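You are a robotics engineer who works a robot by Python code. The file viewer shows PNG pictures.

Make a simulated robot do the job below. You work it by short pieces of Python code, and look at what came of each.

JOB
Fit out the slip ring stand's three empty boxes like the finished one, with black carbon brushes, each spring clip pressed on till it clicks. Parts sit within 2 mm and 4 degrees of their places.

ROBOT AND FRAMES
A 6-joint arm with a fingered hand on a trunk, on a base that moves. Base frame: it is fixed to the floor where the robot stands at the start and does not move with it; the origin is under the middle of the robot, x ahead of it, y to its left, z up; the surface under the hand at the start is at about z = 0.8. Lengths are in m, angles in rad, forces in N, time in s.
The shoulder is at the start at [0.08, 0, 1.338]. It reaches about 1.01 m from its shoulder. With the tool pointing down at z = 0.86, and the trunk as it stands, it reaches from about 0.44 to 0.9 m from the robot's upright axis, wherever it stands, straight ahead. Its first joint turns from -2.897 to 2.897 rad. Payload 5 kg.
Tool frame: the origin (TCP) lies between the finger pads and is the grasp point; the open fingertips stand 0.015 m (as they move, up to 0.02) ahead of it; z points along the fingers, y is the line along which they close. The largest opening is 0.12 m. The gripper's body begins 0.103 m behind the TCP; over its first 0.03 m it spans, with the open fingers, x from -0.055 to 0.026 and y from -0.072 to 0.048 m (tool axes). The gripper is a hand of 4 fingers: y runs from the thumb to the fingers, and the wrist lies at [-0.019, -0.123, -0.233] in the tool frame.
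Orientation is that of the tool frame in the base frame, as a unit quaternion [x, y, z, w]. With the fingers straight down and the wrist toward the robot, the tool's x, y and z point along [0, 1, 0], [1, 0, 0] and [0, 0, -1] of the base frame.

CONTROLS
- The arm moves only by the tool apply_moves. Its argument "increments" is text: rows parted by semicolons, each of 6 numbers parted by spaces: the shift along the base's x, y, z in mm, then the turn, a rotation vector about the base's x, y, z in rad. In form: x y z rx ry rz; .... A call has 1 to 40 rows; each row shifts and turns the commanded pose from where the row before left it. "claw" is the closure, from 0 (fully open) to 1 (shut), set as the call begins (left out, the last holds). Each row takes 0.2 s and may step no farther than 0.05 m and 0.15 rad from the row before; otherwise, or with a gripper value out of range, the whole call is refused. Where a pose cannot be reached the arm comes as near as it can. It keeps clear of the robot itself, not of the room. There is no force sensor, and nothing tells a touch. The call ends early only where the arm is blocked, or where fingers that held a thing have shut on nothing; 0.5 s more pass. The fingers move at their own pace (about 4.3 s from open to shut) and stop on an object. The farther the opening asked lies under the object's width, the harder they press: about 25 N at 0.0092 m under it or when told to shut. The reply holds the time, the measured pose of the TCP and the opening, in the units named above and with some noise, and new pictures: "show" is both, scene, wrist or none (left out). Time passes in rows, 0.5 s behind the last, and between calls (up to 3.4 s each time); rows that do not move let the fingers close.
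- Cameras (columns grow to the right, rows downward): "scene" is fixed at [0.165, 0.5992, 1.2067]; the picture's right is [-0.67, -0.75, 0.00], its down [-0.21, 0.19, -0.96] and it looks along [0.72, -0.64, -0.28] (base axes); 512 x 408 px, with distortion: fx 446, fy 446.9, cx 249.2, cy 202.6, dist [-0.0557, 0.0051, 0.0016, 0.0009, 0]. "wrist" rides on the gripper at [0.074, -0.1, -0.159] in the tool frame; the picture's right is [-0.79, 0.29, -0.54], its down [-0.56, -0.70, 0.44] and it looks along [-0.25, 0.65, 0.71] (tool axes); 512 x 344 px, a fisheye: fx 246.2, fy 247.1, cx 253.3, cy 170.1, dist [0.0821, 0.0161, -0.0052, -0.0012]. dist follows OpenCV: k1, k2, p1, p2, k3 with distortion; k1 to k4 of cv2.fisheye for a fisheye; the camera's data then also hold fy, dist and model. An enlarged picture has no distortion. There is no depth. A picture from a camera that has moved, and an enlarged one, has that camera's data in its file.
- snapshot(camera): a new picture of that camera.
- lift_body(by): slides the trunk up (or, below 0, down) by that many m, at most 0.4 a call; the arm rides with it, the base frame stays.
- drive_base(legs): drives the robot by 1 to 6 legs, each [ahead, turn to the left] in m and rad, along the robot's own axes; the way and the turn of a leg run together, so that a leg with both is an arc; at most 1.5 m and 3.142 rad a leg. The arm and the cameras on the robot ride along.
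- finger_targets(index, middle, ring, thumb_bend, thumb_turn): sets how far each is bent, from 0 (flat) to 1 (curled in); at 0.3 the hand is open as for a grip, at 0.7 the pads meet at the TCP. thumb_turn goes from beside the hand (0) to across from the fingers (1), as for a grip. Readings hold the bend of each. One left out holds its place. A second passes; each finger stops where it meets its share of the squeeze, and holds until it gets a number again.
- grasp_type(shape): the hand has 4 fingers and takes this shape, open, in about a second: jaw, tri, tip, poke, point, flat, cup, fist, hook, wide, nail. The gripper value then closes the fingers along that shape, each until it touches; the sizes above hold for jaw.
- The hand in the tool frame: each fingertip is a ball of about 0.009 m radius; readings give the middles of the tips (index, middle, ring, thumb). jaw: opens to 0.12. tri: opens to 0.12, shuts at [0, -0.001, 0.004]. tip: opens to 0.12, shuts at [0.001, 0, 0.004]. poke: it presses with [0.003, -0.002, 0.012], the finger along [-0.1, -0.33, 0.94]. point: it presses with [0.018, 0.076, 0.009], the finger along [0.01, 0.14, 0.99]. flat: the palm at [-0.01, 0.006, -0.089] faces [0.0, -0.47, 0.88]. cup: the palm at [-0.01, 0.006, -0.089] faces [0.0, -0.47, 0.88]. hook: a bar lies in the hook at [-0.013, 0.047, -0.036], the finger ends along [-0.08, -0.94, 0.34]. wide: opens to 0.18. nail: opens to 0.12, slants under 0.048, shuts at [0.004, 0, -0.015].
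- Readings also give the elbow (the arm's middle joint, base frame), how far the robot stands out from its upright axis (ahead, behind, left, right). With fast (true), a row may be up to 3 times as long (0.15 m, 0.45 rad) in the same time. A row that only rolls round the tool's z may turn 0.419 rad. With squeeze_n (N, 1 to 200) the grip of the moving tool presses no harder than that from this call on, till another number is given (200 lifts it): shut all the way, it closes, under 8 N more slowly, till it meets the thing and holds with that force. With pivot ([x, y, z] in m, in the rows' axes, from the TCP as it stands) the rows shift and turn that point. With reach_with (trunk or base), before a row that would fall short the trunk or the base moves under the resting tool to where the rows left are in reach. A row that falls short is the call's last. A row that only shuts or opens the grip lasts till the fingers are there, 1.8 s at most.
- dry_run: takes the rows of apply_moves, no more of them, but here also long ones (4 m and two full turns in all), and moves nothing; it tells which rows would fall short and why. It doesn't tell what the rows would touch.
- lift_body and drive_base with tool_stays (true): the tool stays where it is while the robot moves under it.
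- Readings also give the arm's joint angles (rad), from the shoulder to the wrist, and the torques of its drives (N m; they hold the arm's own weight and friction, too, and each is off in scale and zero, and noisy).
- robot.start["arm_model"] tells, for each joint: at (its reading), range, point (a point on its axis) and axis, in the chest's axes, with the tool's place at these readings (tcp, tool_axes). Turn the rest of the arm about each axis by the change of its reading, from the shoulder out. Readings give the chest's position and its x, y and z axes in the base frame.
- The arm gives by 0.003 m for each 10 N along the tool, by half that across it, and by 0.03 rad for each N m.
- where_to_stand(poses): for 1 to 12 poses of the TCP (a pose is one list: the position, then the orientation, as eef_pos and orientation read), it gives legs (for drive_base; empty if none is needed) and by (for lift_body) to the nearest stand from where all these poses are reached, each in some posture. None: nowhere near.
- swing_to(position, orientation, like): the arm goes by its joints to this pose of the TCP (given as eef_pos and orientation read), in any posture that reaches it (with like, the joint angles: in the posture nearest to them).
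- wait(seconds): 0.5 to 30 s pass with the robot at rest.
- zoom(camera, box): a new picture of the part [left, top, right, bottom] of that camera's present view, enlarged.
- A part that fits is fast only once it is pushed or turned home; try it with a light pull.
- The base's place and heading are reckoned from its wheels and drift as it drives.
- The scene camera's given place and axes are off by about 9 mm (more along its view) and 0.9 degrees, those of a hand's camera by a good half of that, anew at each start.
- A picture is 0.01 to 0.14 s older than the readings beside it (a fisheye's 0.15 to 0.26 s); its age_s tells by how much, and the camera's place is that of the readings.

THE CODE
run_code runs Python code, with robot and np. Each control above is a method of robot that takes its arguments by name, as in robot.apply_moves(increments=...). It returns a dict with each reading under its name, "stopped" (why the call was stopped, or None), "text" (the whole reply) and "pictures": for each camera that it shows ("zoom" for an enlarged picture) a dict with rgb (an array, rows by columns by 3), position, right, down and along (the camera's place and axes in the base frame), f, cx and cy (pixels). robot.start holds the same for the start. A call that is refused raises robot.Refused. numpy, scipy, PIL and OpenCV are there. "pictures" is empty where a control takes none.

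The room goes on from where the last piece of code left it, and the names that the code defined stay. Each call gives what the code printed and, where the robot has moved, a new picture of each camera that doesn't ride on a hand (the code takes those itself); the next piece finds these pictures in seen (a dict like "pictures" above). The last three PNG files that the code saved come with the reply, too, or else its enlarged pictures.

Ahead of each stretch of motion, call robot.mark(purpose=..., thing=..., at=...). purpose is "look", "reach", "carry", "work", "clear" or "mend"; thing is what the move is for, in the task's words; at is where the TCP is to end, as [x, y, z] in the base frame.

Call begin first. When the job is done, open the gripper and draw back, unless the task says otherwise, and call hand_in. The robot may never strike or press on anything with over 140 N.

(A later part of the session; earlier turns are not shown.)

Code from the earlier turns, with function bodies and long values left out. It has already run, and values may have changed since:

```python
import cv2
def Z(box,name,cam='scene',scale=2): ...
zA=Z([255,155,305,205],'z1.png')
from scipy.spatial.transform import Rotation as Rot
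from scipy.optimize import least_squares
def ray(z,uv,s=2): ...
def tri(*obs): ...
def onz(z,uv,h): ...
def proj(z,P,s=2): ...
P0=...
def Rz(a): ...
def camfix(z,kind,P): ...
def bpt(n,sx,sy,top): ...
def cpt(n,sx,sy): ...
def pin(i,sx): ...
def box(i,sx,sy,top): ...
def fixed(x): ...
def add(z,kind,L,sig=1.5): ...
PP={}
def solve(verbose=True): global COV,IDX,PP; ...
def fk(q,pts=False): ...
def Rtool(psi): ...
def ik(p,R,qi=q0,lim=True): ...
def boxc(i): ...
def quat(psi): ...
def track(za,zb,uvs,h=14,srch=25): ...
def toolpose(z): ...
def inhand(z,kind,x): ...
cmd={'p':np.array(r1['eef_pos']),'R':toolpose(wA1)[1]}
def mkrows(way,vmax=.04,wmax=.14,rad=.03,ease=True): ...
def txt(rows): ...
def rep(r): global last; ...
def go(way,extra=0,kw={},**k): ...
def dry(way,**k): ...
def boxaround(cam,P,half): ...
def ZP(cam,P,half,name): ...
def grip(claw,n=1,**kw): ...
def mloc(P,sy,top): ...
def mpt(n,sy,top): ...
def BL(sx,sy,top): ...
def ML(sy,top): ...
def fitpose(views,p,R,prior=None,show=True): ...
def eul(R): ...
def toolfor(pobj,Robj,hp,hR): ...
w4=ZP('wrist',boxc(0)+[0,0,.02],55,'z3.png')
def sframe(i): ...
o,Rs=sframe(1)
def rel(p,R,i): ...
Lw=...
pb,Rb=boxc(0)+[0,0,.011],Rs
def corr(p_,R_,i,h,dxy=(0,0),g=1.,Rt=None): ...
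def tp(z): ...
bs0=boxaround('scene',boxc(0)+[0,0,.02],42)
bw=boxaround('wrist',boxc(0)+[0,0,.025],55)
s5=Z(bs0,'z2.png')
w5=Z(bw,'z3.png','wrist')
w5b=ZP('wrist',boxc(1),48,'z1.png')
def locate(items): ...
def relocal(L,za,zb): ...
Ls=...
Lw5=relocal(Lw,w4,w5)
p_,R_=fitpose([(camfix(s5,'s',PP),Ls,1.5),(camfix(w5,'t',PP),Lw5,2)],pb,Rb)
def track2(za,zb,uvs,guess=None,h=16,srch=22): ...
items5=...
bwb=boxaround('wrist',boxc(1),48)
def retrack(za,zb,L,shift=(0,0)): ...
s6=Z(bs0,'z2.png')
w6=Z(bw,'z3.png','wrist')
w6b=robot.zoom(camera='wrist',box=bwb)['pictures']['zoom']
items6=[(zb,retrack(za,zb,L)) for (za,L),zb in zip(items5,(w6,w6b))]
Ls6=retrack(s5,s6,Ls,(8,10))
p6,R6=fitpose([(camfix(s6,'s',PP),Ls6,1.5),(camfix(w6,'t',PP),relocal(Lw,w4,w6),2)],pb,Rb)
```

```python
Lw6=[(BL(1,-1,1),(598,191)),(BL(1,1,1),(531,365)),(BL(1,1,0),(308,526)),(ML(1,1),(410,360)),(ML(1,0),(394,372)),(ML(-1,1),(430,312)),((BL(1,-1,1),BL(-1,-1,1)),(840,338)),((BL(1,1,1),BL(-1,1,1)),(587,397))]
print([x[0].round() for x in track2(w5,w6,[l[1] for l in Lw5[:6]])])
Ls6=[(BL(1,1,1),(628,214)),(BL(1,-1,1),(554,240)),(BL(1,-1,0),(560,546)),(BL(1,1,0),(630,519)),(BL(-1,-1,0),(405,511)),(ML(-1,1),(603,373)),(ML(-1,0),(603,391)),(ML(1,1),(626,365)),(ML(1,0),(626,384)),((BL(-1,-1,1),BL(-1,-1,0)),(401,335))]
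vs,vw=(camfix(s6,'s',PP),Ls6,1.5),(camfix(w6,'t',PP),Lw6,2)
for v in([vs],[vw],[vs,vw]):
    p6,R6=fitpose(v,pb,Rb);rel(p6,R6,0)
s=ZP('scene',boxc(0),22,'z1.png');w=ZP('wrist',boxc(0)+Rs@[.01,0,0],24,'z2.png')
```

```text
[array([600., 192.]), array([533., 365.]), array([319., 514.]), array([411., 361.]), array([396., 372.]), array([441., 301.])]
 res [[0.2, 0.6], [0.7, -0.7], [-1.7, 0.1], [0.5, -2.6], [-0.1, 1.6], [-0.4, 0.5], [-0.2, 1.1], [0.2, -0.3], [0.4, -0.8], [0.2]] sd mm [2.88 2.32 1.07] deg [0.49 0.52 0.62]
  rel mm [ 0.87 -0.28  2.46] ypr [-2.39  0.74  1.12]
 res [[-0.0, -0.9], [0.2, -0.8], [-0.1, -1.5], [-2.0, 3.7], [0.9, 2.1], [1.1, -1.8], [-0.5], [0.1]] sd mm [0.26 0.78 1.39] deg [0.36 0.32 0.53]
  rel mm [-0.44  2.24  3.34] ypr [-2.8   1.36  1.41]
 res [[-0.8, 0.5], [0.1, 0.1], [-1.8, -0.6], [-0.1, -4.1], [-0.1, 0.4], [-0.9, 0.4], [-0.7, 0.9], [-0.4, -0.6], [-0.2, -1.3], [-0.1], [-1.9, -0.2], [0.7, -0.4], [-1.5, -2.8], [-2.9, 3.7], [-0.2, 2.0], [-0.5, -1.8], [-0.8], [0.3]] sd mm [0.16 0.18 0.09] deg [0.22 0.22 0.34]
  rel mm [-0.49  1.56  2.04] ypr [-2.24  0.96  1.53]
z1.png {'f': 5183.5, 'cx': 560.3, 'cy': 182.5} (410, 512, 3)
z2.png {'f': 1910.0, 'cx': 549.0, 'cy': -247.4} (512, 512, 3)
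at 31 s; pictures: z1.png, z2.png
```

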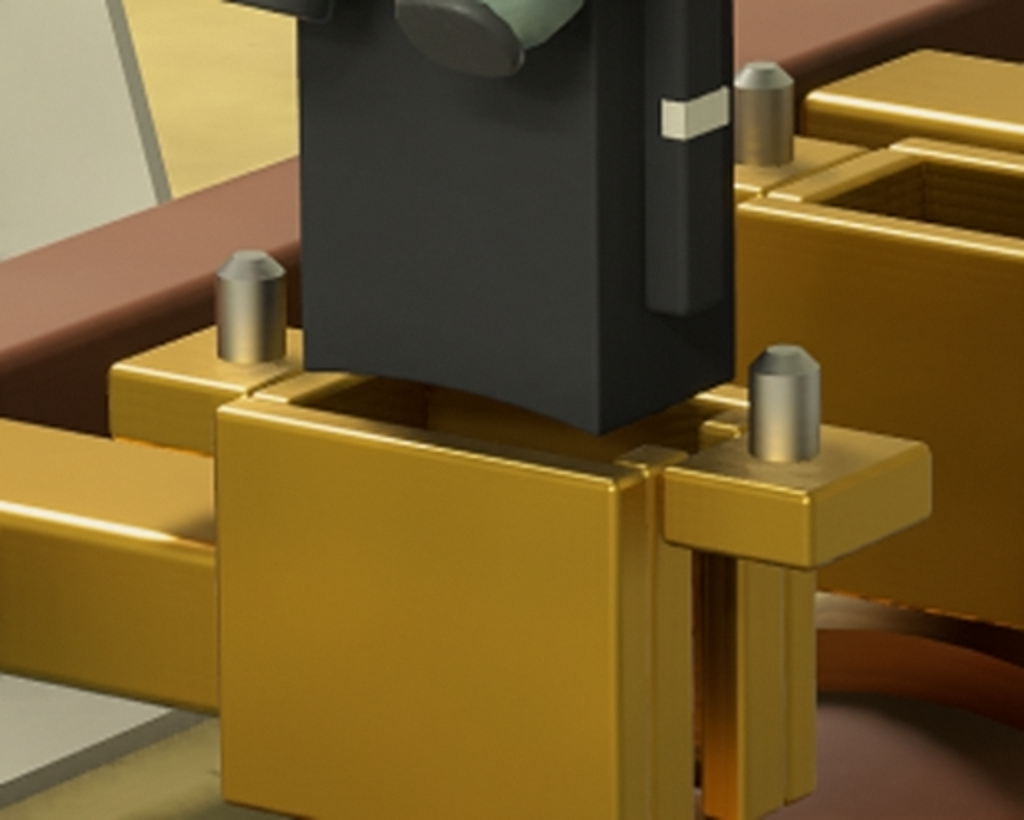

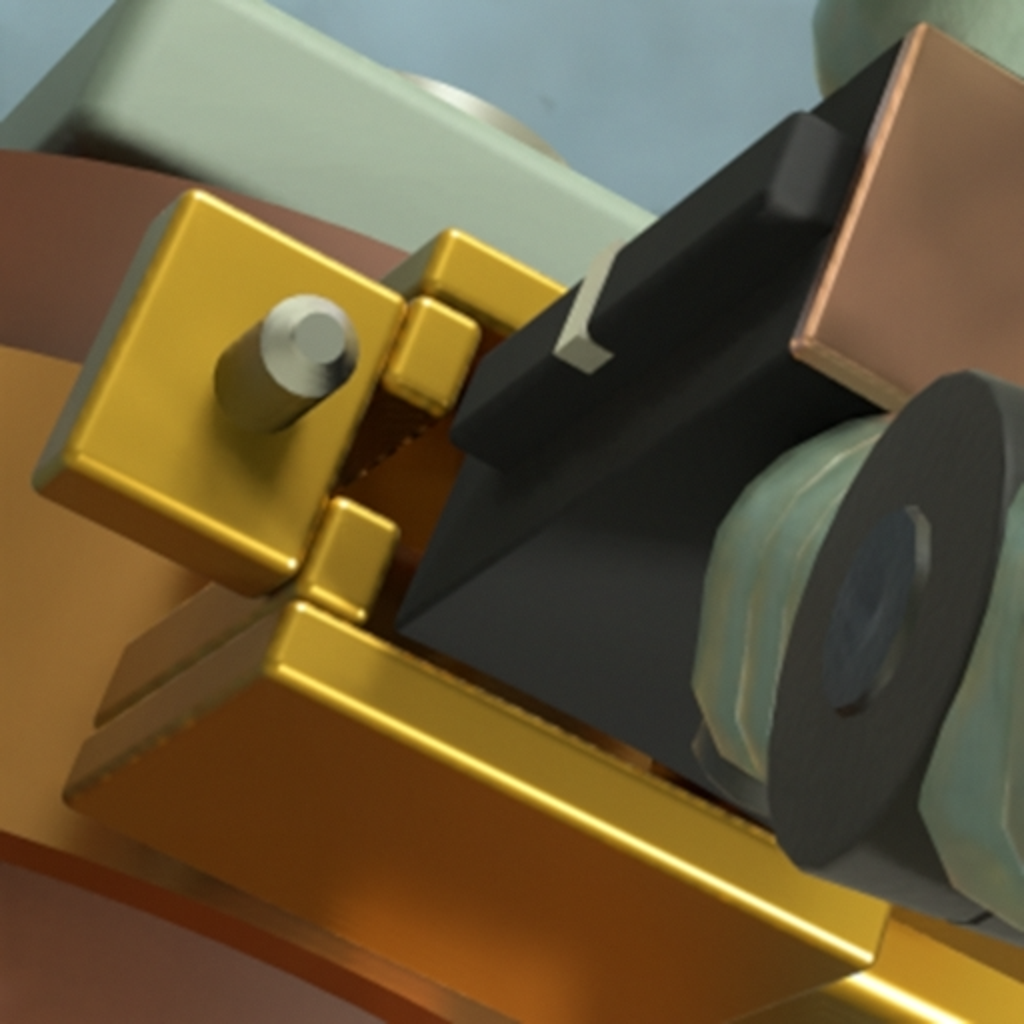

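```python
r=go([corr(p6,R6,0,.0006,dxy=(0,.0002),g=.9)],vmax=.006)
s7=Z(bs0,'z2.png');w7=Z(bw,'z3.png','wrist');tp(w7);w7b=robot.zoom(camera='wrist',box=bwb)['pictures']['zoom']
items7=[(zb,retrack(za,zb,L)) for (za,L),zb in zip(items5,(w7,w7b))];locate(items7)
Ls7=retrack(s6,s7,Ls6,(-4,8));print([(x[0]-l[1]).round(1) for x,l in zip(track2(w6,w7,[l[1] for l in Lw6[:6]]),Lw6)])
p7,R7=fitpose([(camfix(s7,'s',PP),Ls7,1.5),(camfix(w7,'t',PP),Lw6,2)],pb,Rb);rel(p7,R7,0)
```

```text
t 31.5 stop None pos [0.8195, 0.0714, 1.0235] err mm [ 0.3 -0.7  2.4] rot deg [ 0.06 -0.22  0.05] w 0.0125
  tips [[0.0076, 0.0125, 0.006], [-0.0143, 0.0144, 0.0045], [-0.0355, 0.0081, 0.0003], [0.0015, -0.0195, 0.0035]] bend [0.66, 0.66, 0.7, 0.63, 1.0]
  q [-0.552, 0.724, 0.0, 1.03, 0.675, -1.735, -1.433] tq [1.6, 27.18, 0.19, 8.05, 1.5, -0.26, 0.44] chest [0.184, -0.1912, 1.509]
z2.png {'f': 2712.2, 'cx': 415.7, 'cy': 254.4} (410, 512, 3)
z3.png {'f': 1047.3, 'cx': 346.9, 'cy': -46.6} (512, 512, 3)
  cam-tool [0.8195 0.0719 1.0221] err [ 0.3 -0.2  1. ] [ 0.12 -0.14 -0.01]
 view [-1.3 -0.2 -0.1 -0.5 -0.2 -8.4] [[3.5, 0.3], [-1.4, -0.2], [1.7, -0.2], [-0.6, 3.3], [-0.2, 4.6], [-2.1, -1.8], [-0.2, -1.3], [1.5, 2.4], [1.7, 2.9], [-3.6, 0.3], [1.1, 0.6]]
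[array([ 0. , -0.1]), array([-0.4, -0.4]), array([16.4,  1.7]), array([0.1, 0. ]), array([ 0. , -0.1]), array([-1.7,  2.3])]
 res [[1.9, 1.3], [-0.1, 0.4], [0.3, 1.0], [0.3, 1.7], [1.9, 0.4], [2.6, -0.8], [1.5], [0.4, 0.1], [2.6, -0.5], [1.4, -2.9], [-0.3, 3.7], [2.5, 2.0], [2.2, -1.7], [-0.2], [1.3]] sd mm [0.22 0.24 0.14] deg [0.28 0.3  0.43]
  rel mm [0.66 0.65 0.11] ypr [-0.53  0.1   0.04]
at 32 s; pictures: scene, z2.png, z3.png
```

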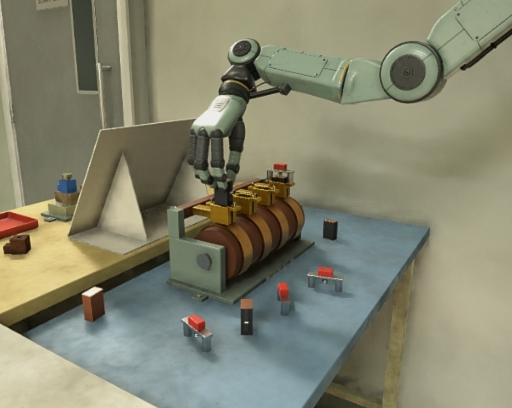

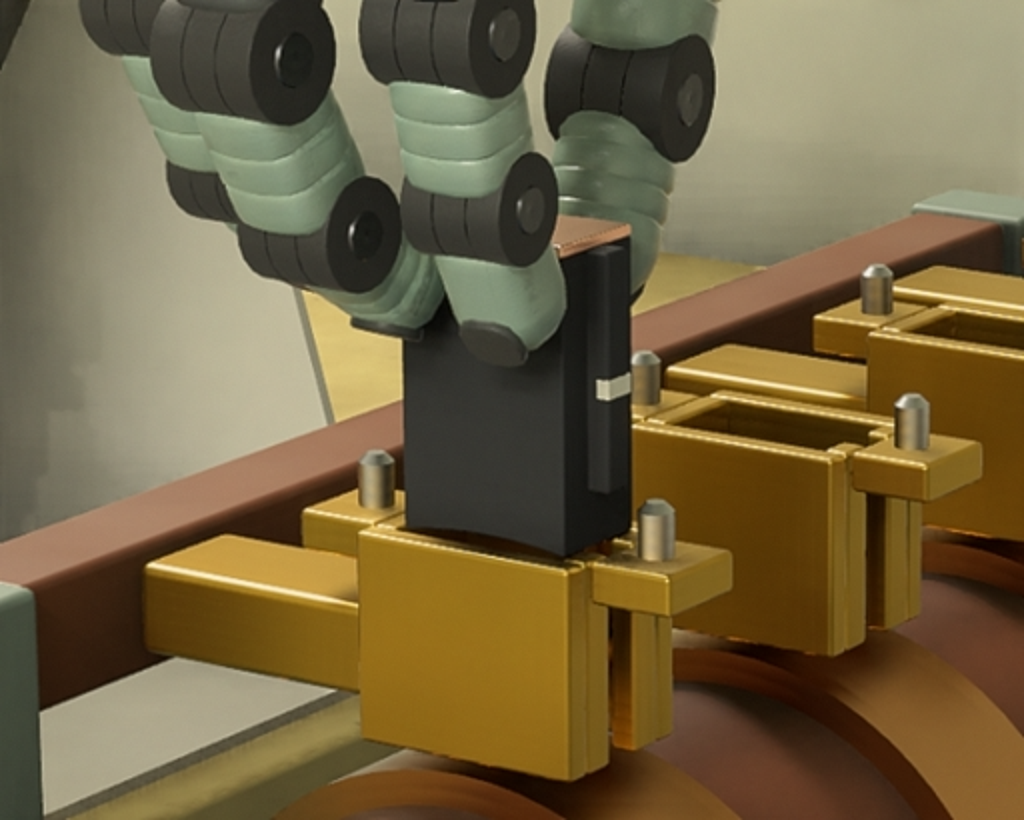

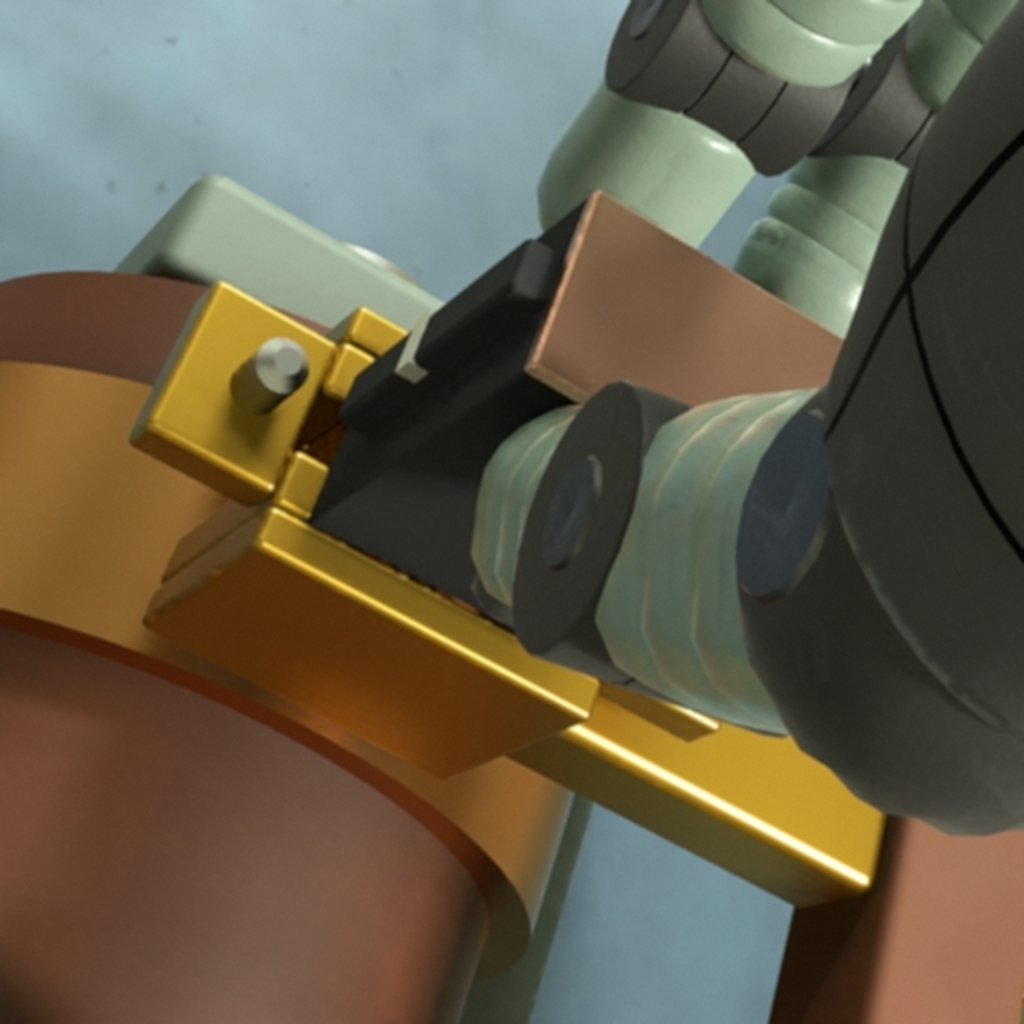

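```python
a=cmd['p']+Rs@[-.0004,-.0005,-.0005]
r=robot.apply_moves(increments=txt([np.r_[1000*(a-cmd['p']),0,0,0],[0,0,-2,0,0,0],[0,0,-3,0,0,0]]));cmd['p']=a-[0,0,.005];rep(r)
s8=Z(bs0,'z2.png');w8=Z(bw,'z3.png','wrist');tp(w8)
```

```text
t 32.6 stop None pos [0.8191, 0.0721, 1.0164] err mm [-0.3 -0.6  0.8] rot deg [-0.07 -0.12 -0.06] w 0.0125
  tips [[0.0076, 0.0125, 0.006], [-0.0143, 0.0144, 0.0045], [-0.0355, 0.0081, 0.0003], [0.0, -0.0202, 0.0034]] bend [0.66, 0.66, 0.7, 0.63, 1.0]
  q [-0.553, 0.724, 0.0, 1.011, 0.672, -1.721, -1.442] tq [1.37, 26.95, 0.64, 7.85, 1.37, -0.13, 0.4] chest [0.1835, -0.1911, 1.509]
z2.png {'f': 2712.2, 'cx': 415.7, 'cy': 254.4} (410, 512, 3)
z3.png {'f': 1047.3, 'cx': 346.9, 'cy': -46.6} (512, 512, 3)
  cam-tool [0.819  0.0722 1.0158] err [-0.4 -0.4  0.2] [ 0.05 -0.18 -0.15]
at 33 s; pictures: scene, z2.png, z3.png
```

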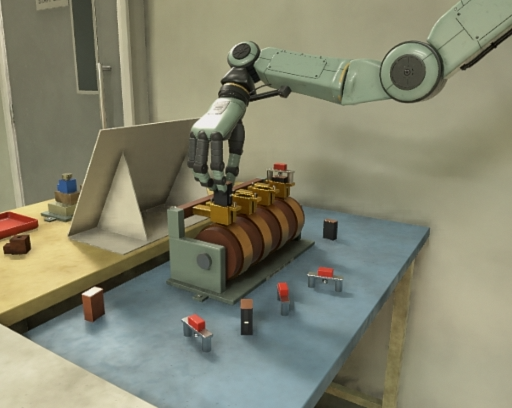

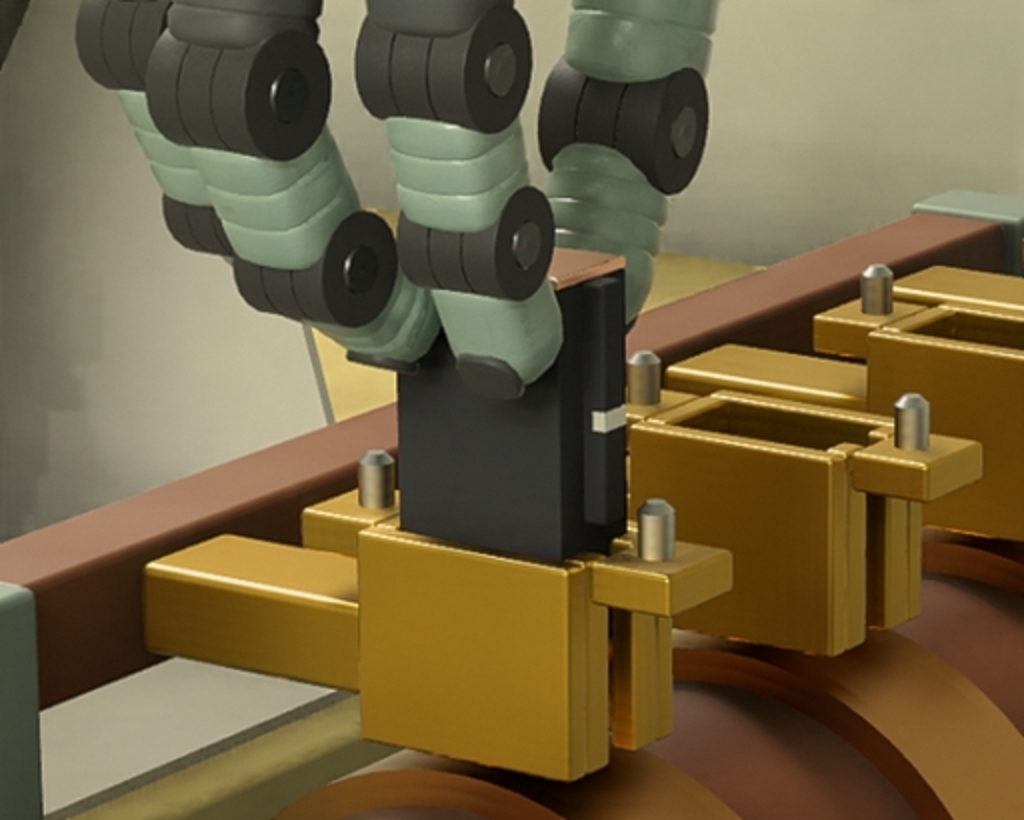

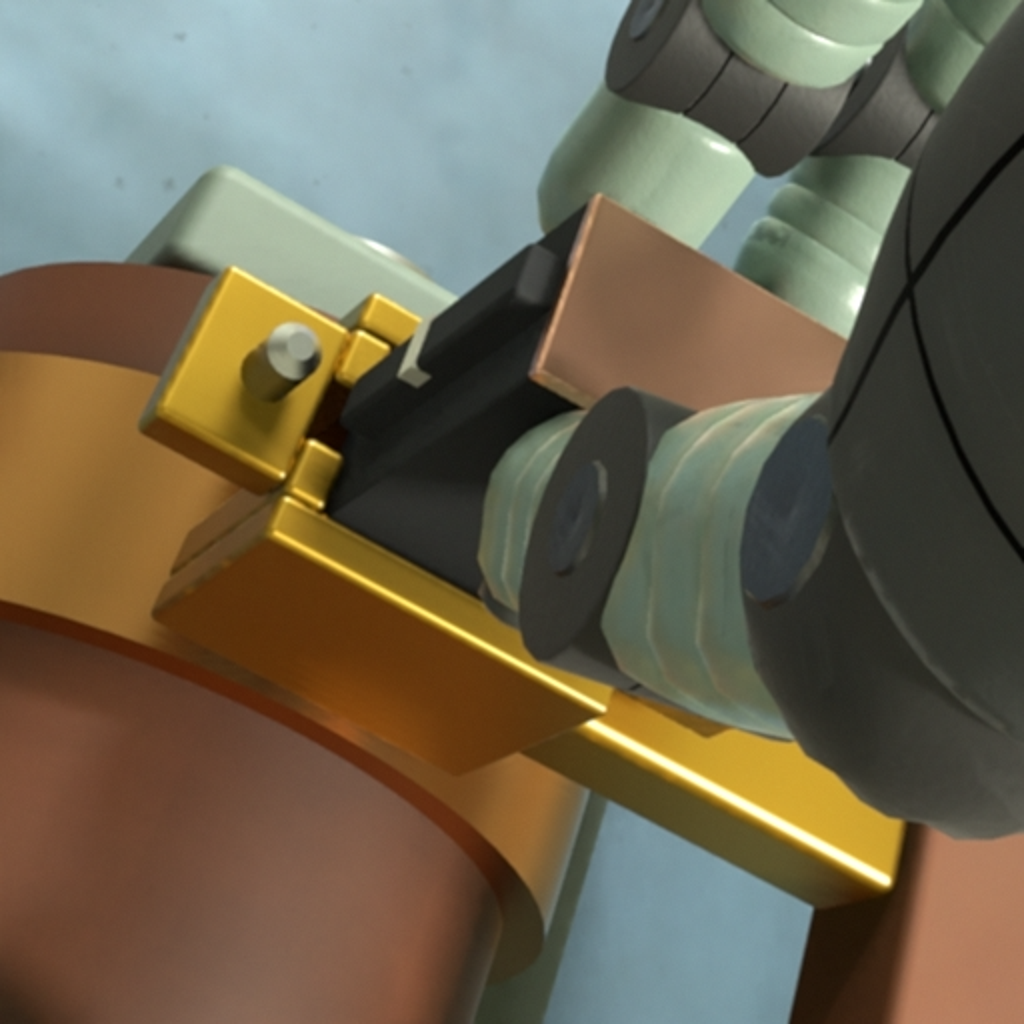

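```python
r=go([(cmd['p']-[0,0,.0245],cmd['R'])],vmax=.006)
s9=Z(bs0,'z2.png');w9=Z(bw,'z3.png','wrist');tp(w9)
c=camfix(zA,'s',PP);o,Rs=sframe(3)
def onplane(c,uv,o,n):
    p,d=ray(c,uv);return p+d*((o-p)@n)/(d@n)
for n,uv,y in[('brush -',(386,353),-.0098),('brush +',(577,377),-.0098),('plate -',(279,222),-.0076),('plate +',(706,274),-.0076),('plate + low',(706,306),-.0076),('red -',(405,149),-.0072),('red +',(580,168),-.0072),('red low',(580,254),-.0072),('sleeve+ l',(628,455),0),('sleeve+ r',(728,455),0),('spring',(512,340),0)]:
    print(n,(1000*Rs.T@(onplane(c,uv,o+Rs[:,1]*y,Rs[:,1])-o)).round(1))
```

```text
t 34.0 stop None pos [0.8185, 0.0726, 0.9919] err mm [-0.9 -0.1  0.8] rot deg [-0.07 -0.12 -0.06] w 0.0125
  tips [[0.0076, 0.0125, 0.006], [-0.016, 0.0144, 0.0034], [-0.0355, 0.0081, 0.0003], [0.0, -0.0202, 0.0034]] bend [0.66, 0.66, 0.7, 0.63, 1.0]
  q [-0.553, 0.721, 0.0, 0.948, 0.668, -1.669, -1.484] tq [1.49, 26.33, 0.63, 7.74, 1.28, -0.34, 0.42] chest [0.1835, -0.191, 1.509]
z2.png {'f': 2712.2, 'cx': 415.7, 'cy': 254.4} (410, 512, 3)
z3.png {'f': 1047.3, 'cx': 346.9, 'cy': -46.6} (512, 512, 3)
  cam-tool [0.82   0.071  0.9929] err [ 0.5 -1.7  1.8] [-0.02 -0.14 -0.01]
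brush - [-15.9  -9.8  11.6]
brush + [16.  -9.8 11.9]
plate - [-35.7  -7.6  28.8]
plate + [35.4 -7.6 29. ]
plate + low [35.5 -7.6 24.3]
red - [-14.8  -7.2  42. ]
red + [14.3 -7.2 42.3]
red low [14.7 -7.2 29.6]
sleeve+ l [19.7  0.  -1.3]
sleeve+ r [36.1  0.   0.8]
spring [-0.   0.  13.6]
at 34 s; pictures: scene, z2.png, z3.png
```

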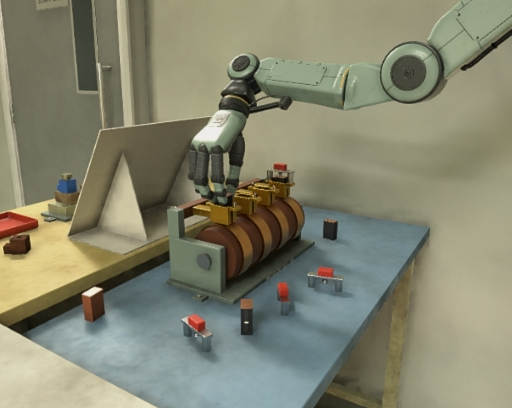

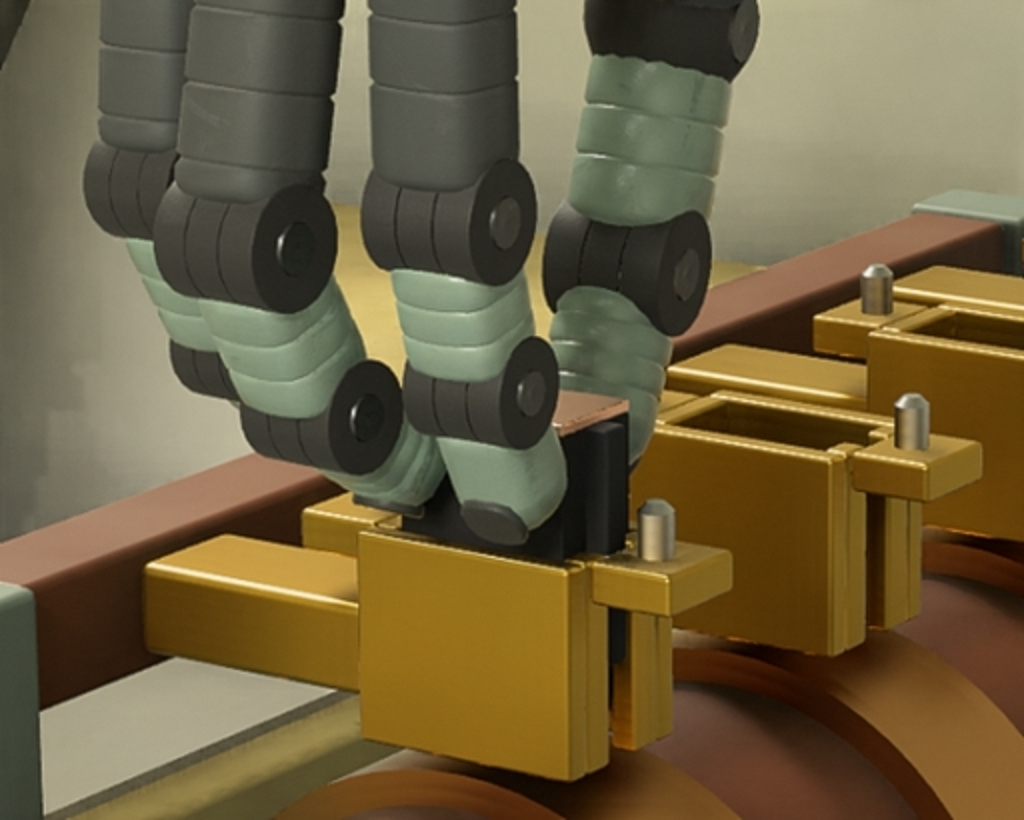

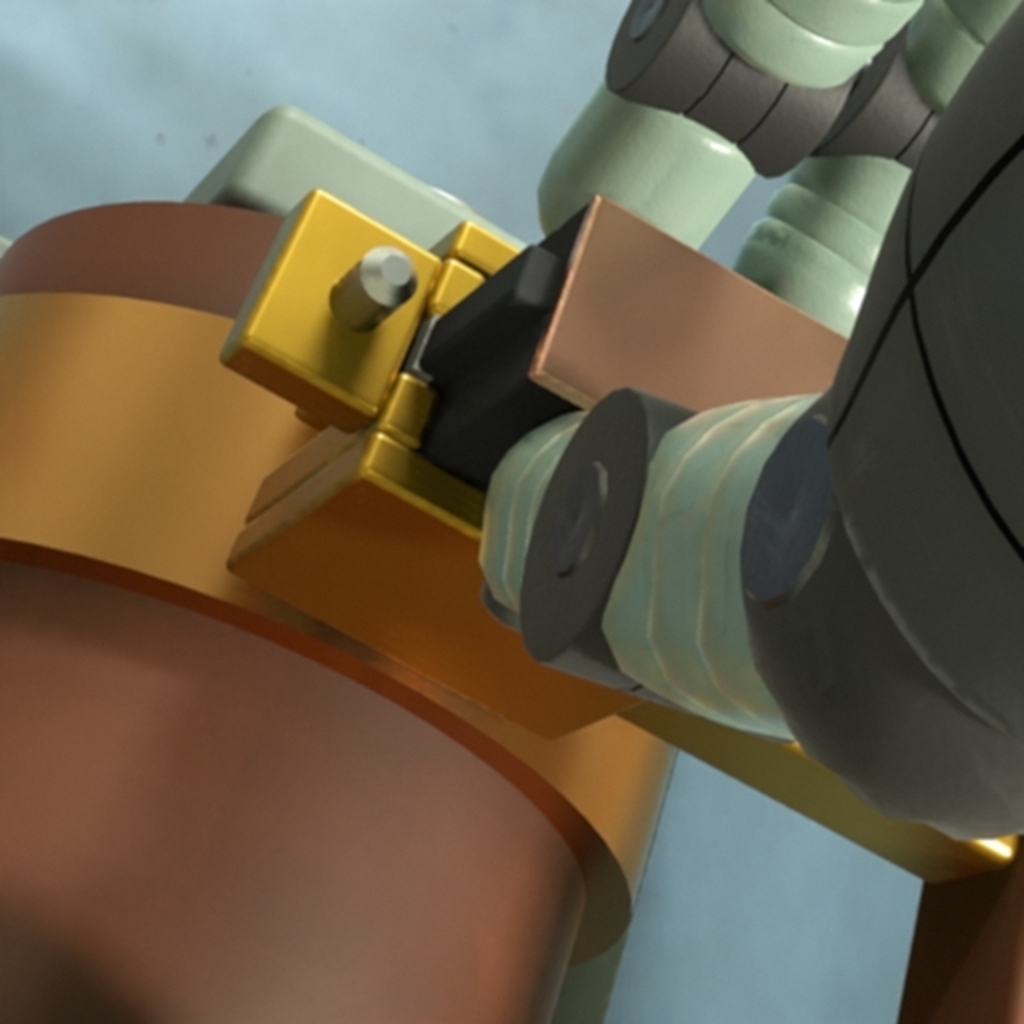

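```python
robot.mark(purpose='clear',thing='black carbon brush',at=(cmd['p']+[0,0,.04]).tolist())
r=grip(0.64)
s10=Z(bs0,'z2.png')
zS=Z([150,150,330,310],'z1.png')
print(tri((camfix(zS,'s',PP),(410,503)),(camfix(w4,'w4',PP),(165,200))))
c=camfix(zS,'s',PP);o,Rs=sframe(0)
for uv in[(476,790),(136,688),(896,486)]: x=onz(c,uv,.799);print(x,Rs.T@(x-o))
```

```text
t 35.7 stop None pos [0.8185, 0.0717, 0.9929] err mm [-0.9 -1.   1.8] rot deg [-0.07 -0.12 -0.06] w 0.042
  tips [[0.008, 0.0311, 0.0056], [-0.0146, 0.0302, 0.0049], [-0.0361, 0.0317, -0.0003], [0.0, -0.0326, 0.0037]] bend [0.55, 0.56, 0.56, 0.56, 1.0]
  q [-0.553, 0.719, 0.0, 0.953, 0.667, -1.67, -1.484] tq [1.46, 26.89, 0.72, 7.75, 1.45, -0.29, 0.47] chest [0.1836, -0.1908, 1.5089]
z2.png {'f': 2712.2, 'cx': 415.7, 'cy': 254.4} (410, 512, 3)
z1.png {'f': 1139.0, 'cx': 279.8, 'cy': 134.5} (410, 512, 3)
(array([0.7746, 0.1185, 0.9046]), [np.float64(0.0), np.float64(0.0)])
[0.7408 0.1159 0.799 ] [ 0.0664 -0.0657 -0.1733]
[0.8981 0.1648 0.799 ] [-0.0982 -0.0702 -0.1733]
[ 0.8366 -0.2436  0.799 ] [ 0.0717  0.3062 -0.1733]
at 36 s; pictures: scene, z2.png, z1.png
```

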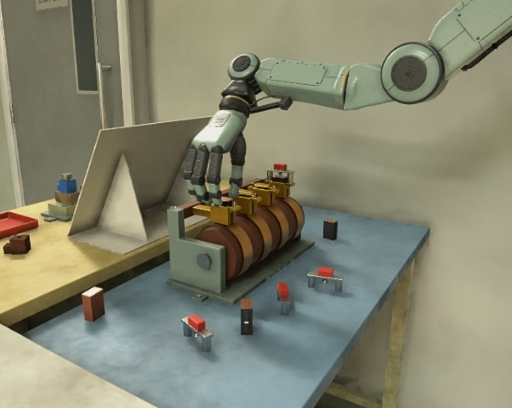

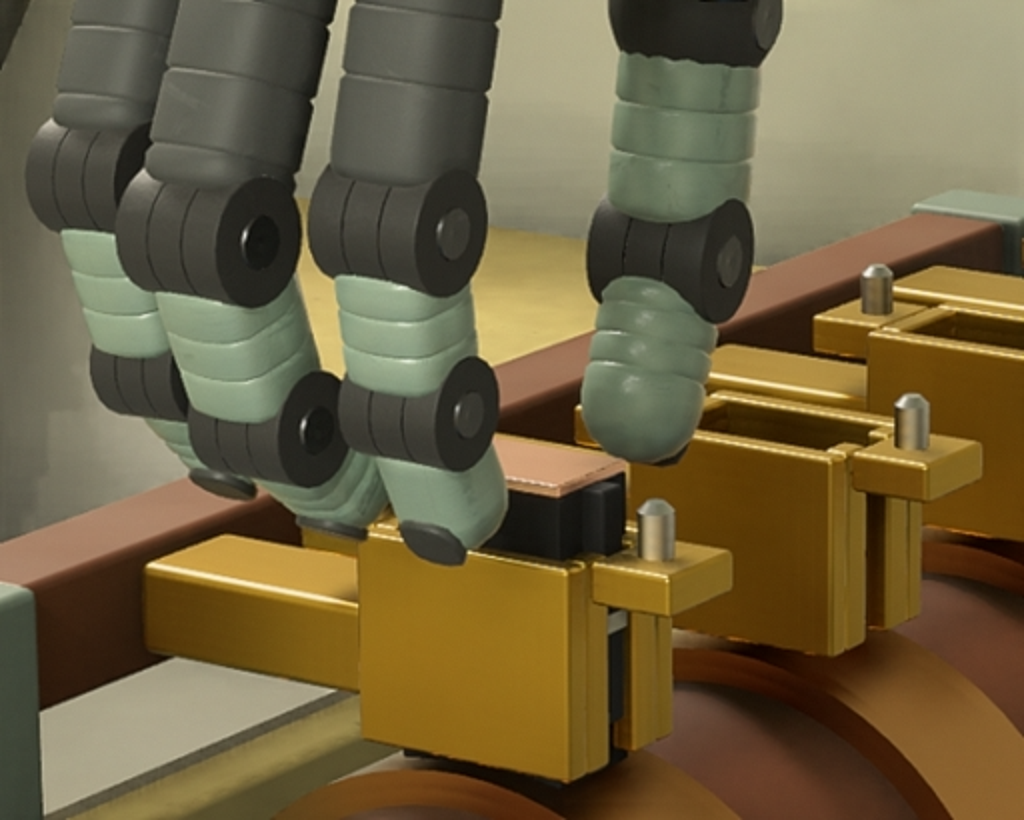

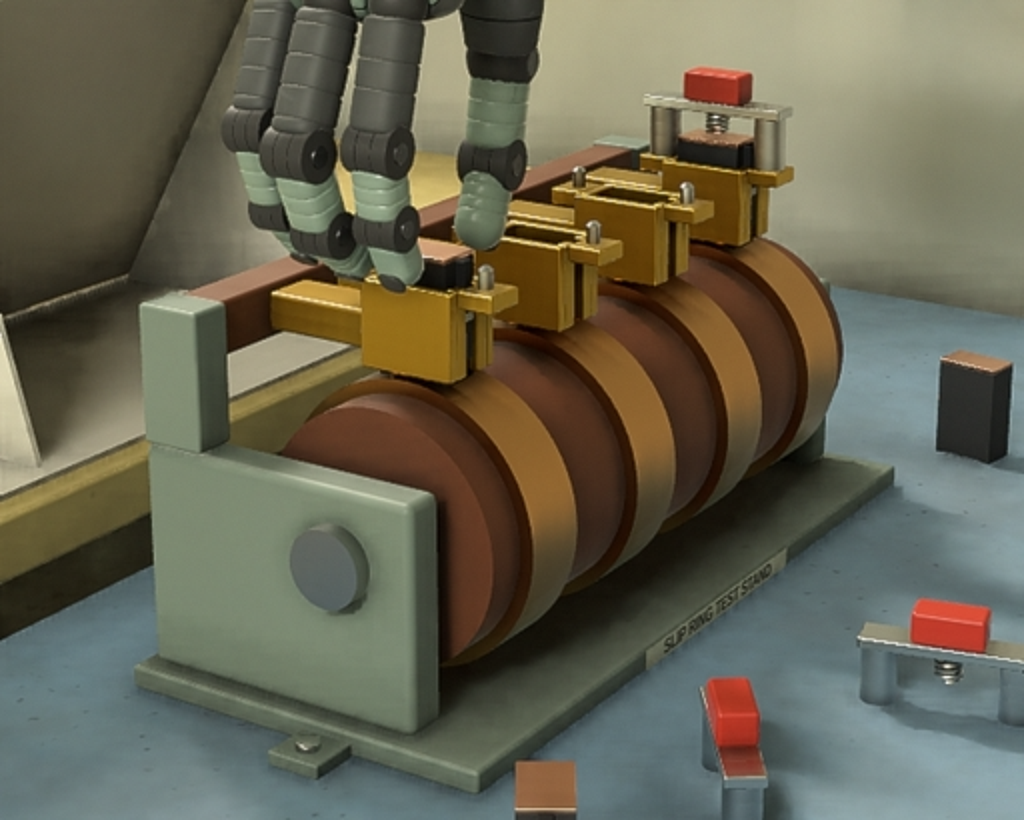

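```python
psi=np.degrees(PP['B2'][2])-90-1.5;Rg=Rtool(psi)
pg=np.r_[PP['B2'][:2],.8486]+Rg@[.003,.001,0]+[0,.0008,0]
way=[(cmd['p']+[0,0,.04],cmd['R']),(np.array([.745,.11,1.025]),Rtool(85)),(pg+[0,0,.075],Rg),(pg,Rg)]
dry(way)
robot.mark(purpose='reach',thing='black carbon brush',at=pg.tolist())
r=go(way,vmax=.035)
bs=boxaround('scene',np.r_[PP['B2'][:2],.835],42)
s11=Z(bs,'z2.png');w11=Z(bw,'z3.png','wrist');tp(w11)
```

```text
12 every row is in reach
fingertips at the last pose, as now bent (base frame): [[0.671, 0.187, 0.845], [0.687, 0.171, 0.845], [0.703, 0.157, 0.85], [0.633, 0.136, 0.846]]
t 38.7 stop None pos [0.655, 0.1589, 0.849] err mm [-0.9 -0.7  0.4] rot deg [-0.02  0.26 -0.08] w 0.042
  tips [[0.008, 0.0311, 0.0056], [-0.0146, 0.0302, 0.0049], [-0.0361, 0.0317, -0.0003], [0.0, -0.0326, 0.0037]] bend [0.55, 0.56, 0.56, 0.56, 1.0]
  q [-0.976, 0.108, 0.0, 1.501, 0.091, -0.972, -0.15] tq [1.51, 14.5, 0.84, 9.19, 0.32, 1.12, 0.39] chest [0.1832, -0.1909, 1.5089]
z2.png {'f': 2704.0, 'cx': 275.7, 'cy': -456.3} (410, 512, 3)
z3.png {'f': 1047.3, 'cx': 346.9, 'cy': -46.6} (512, 512, 3)
  cam-tool [0.6572 0.1602 0.8497] err [1.3 0.6 1.1] [-0.09  0.13  0.01]
at 39 s; pictures: scene, z2.png, z3.png
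```

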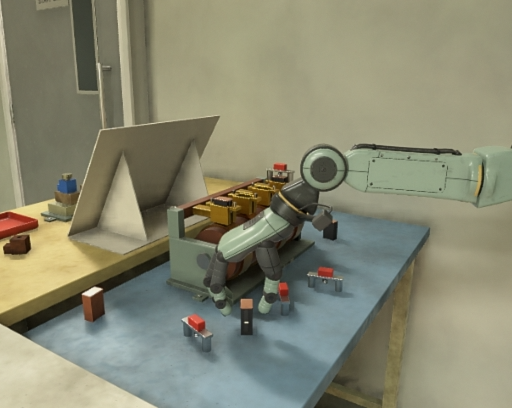

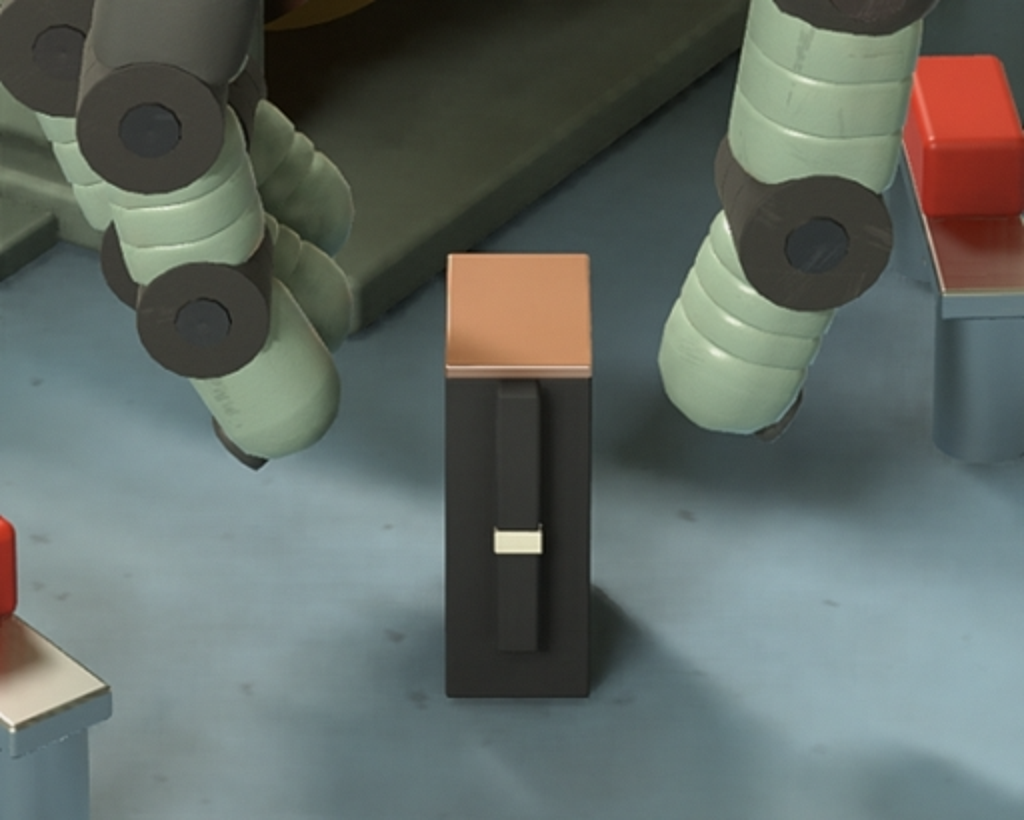

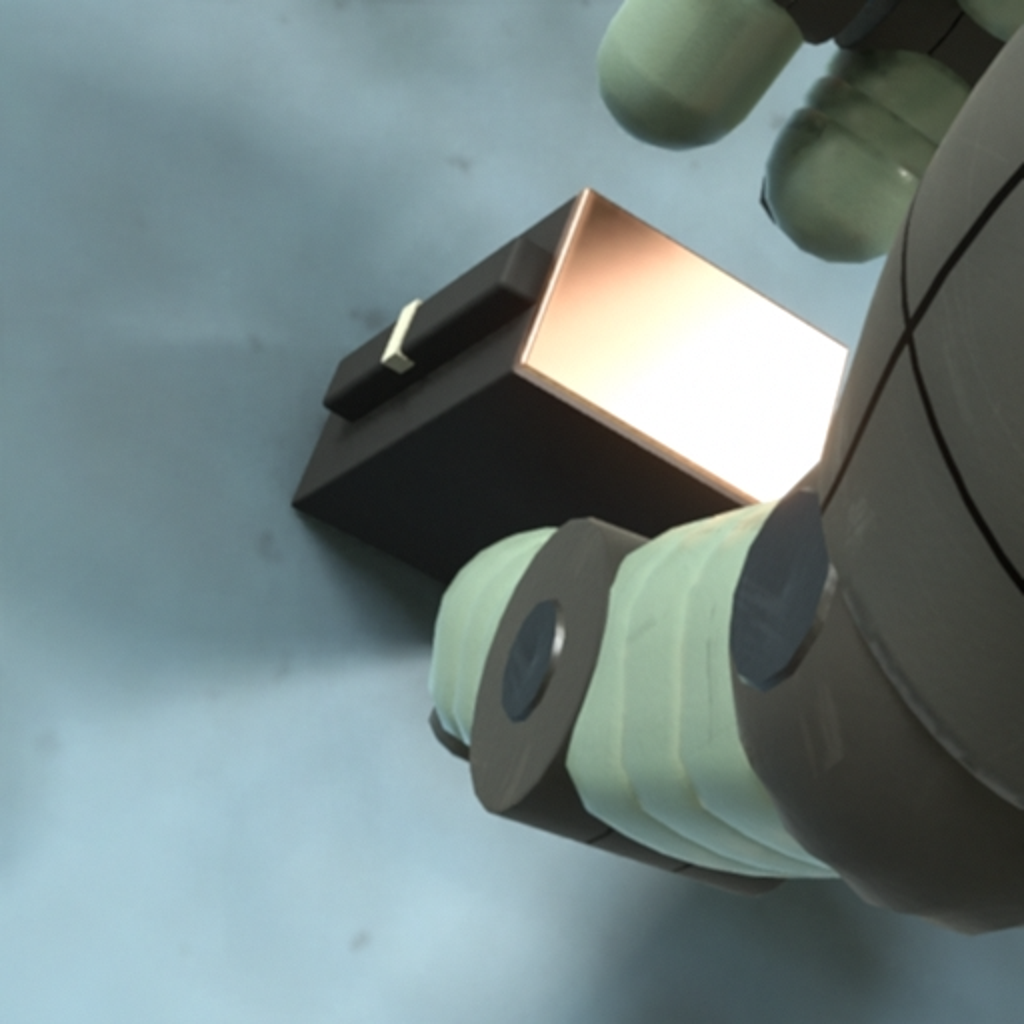

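```python
P0['v_w11']=([0]*6,[.001]*3+[.002]*3)
add(w11,'w11',[(bpt('B2',1,-1,1),(589,187)),(bpt('B2',1,1,1),(520,364)),(bpt('B2',1,1,0),(291,505)),(mpt('B2',1,1),(396,352)),(mpt('B2',1,0),(381,362))],2)
r=grip(1.0,squeeze_n=12)
s12=Z(bs,'z2.png');w12=Z(bw,'z3.png','wrist');tp(w12)
```

```text
t 40.5 stop None pos [0.6553, 0.1589, 0.8492] err mm [-0.6 -0.7  0.6] rot deg [-0.11  0.04  0.07] w 0.0134
  tips [[0.0077, 0.013, 0.0051], [-0.0155, 0.015, 0.0048], [-0.0347, 0.0066, 0.0011], [0.0, -0.02, 0.0031]] bend [0.67, 0.66, 0.7, 0.63, 1.0]
  q [-0.976, 0.108, 0.0, 1.501, 0.093, -0.972, -0.15] tq [1.74, 14.86, 0.79, 8.66, 0.33, 1.03, 0.44] chest [0.1835, -0.1909, 1.5089]
z2.png {'f': 2704.0, 'cx': 275.7, 'cy': -456.3} (410, 512, 3)
z3.png {'f': 1047.3, 'cx': 346.9, 'cy': -46.6} (512, 512, 3)
  cam-tool [0.6575 0.1602 0.8498] err [1.7 0.5 1.2] [-0.06  0.11  0.05]
at 41 s; pictures: scene, z2.png, z3.png
```

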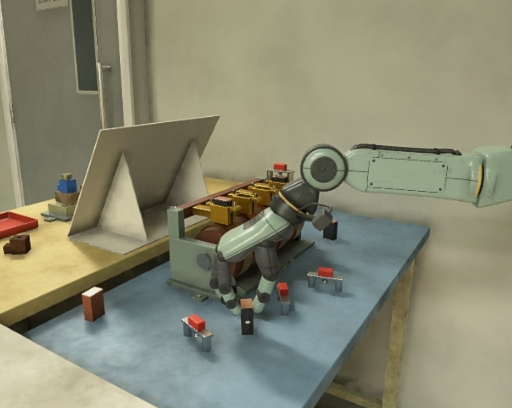

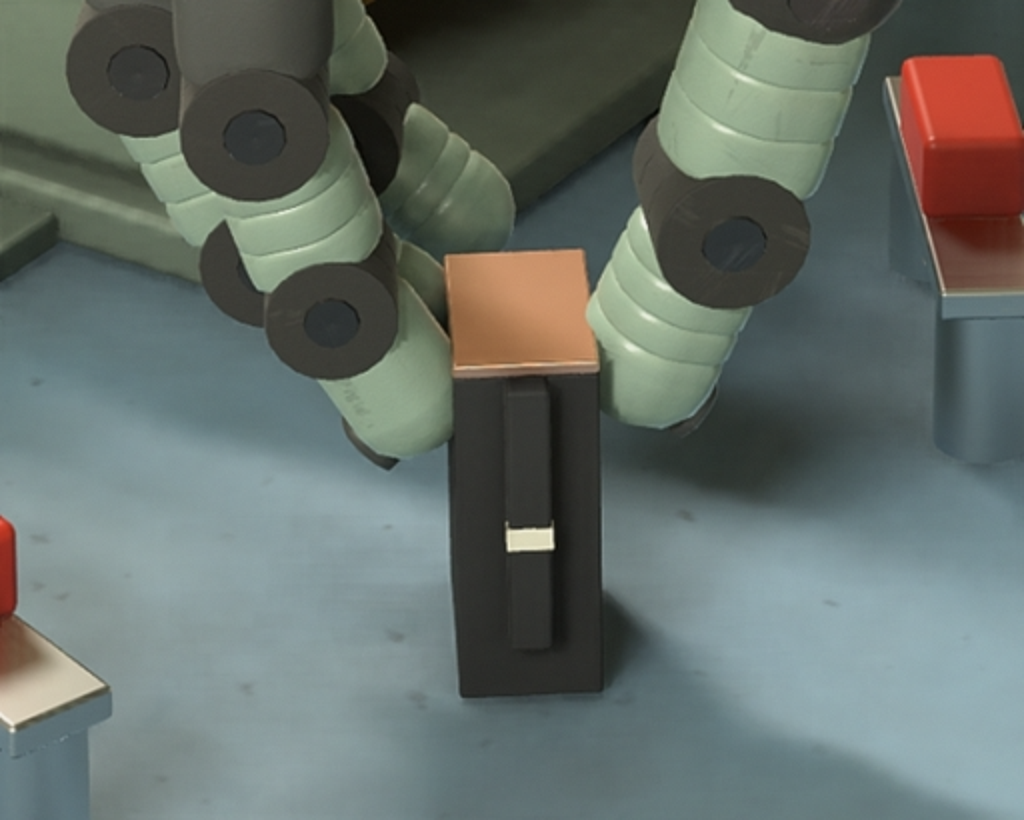

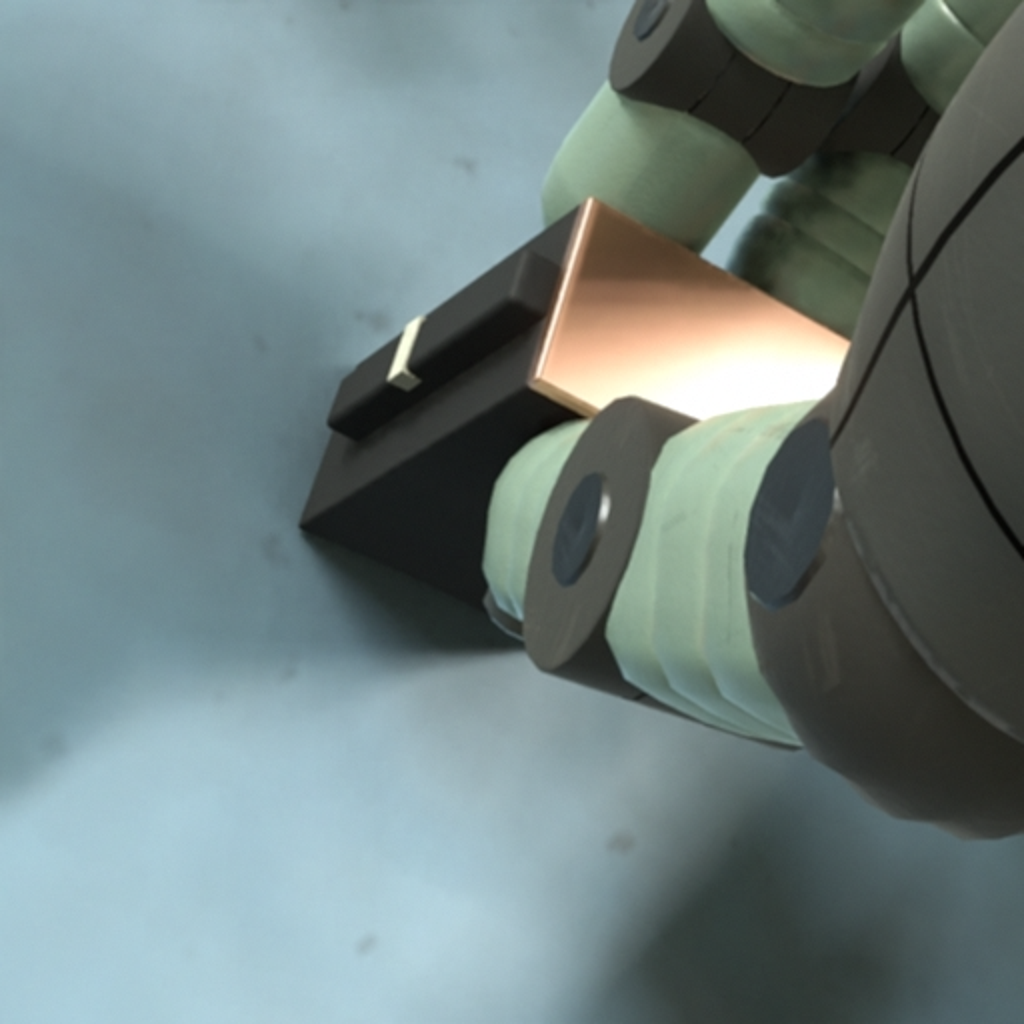

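```python
PP.pop('v_t',None);solve(False);print(PP['v_w11'],PP['S'],PP['sd'])
Ls=[(BL(-1,-1,1),(444,254)),(BL(-1,1,1),(584,249)),(BL(1,1,1),(599,361)),(BL(1,-1,1),(454,366)),(BL(1,-1,0),(461,697)),(BL(1,1,0),(604,691)),(ML(-1,1),(507,529)),(ML(1,1),(554,527)),(ML(-1,0),(507,552)),(ML(1,0),(554,550))]
Lw=[(BL(1,-1,1),(592,197)),(BL(1,1,1),(535,380)),(BL(1,1,0),(299,526)),(ML(1,1),(404,369)),(ML(1,0),(387,380)),(ML(-1,1),(422,315)),((BL(1,-1,1),BL(-1,-1,1)),(850,343)),((BL(1,1,1),BL(-1,1,1)),(596,411))]
p_,R_=fitpose([(camfix(s12,'s',PP),Ls,1.5),(camfix(w12,'w11',PP),Lw,2.5)],np.r_[PP['B2'][:2],PP['tz']],Rz(PP['B2'][2]));print(p_,eul(R_))
pt,Rt=toolpose(w12);pt=pt+PP['v_w11'][:3];hp,hR=Rt.T@(p_-pt),Rt.T@R_;print(hp,eul(hR))
o,Rs=sframe(1)
ph,Rh=toolfor(o+[0,0,.004],Rs,hp,hR)
way=[(cmd['p']+[0,0,.07],cmd['R']),(ph+[-.095,.02,.026],Rtool(95)),(ph+[0,0,.024],Rh),(ph,Rh)]
dry(way)
for p,R in mkrows(way,vmax=.035)[1]: print((1000*Rs.T@(p+R@hp-o)).round())
```

```text
[ 0.0004 -0.0011 -0.     -0.0006  0.0001 -0.0003] [0.8224 0.071  3.4158] [0.0798 0.028  0.9811 0.9723 0.0209 0.015  0.0358]
 res [[0.1, 0.9], [-2.2, 0.0], [-3.1, -1.8], [-1.4, -0.5], [-0.2, -2.3], [-2.5, -2.8], [-1.0, -0.0], [-2.0, -0.1], [-0.5, -2.6], [-1.6, -2.7], [-4.8, 2.7], [-2.9, 0.6], [-5.5, 1.8], [-6.1, 4.1], [-3.4, 2.8], [-4.6, 2.9], [-4.8], [-3.1]] sd mm [0.22 0.21 0.13] deg [0.25 0.27 0.33]
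[0.6573 0.1549 0.7993] [140.88  -0.21   1.22]
[-0.0024 -0.0033  0.0506] [  -4.18    0.16 -178.9 ]
13 every row is in reach
fingertips at the last pose, as now bent (base frame): [[0.83, 0.006, 1.023], [0.851, 0.013, 1.023], [0.873, 0.009, 1.027], [0.844, -0.024, 1.025]]
[ 138. -206. -174.]
[ 138. -206. -169.]
[ 138. -206. -139.]
[ 137. -204. -106.]
[ 130. -182.  -84.]
[ 122. -156.  -63.]
[ 114. -131.  -42.]
[ 106. -106.  -21.]
[ 98. -81.  -1.]
[ 90. -56.  20.]
[ 71. -36.  30.]
[ 41. -21.  29.]
[11. -5. 28.]
[ 0. -0.  9.]
[ 0. -0.  4.]
at 41 s; pictures: scene
```

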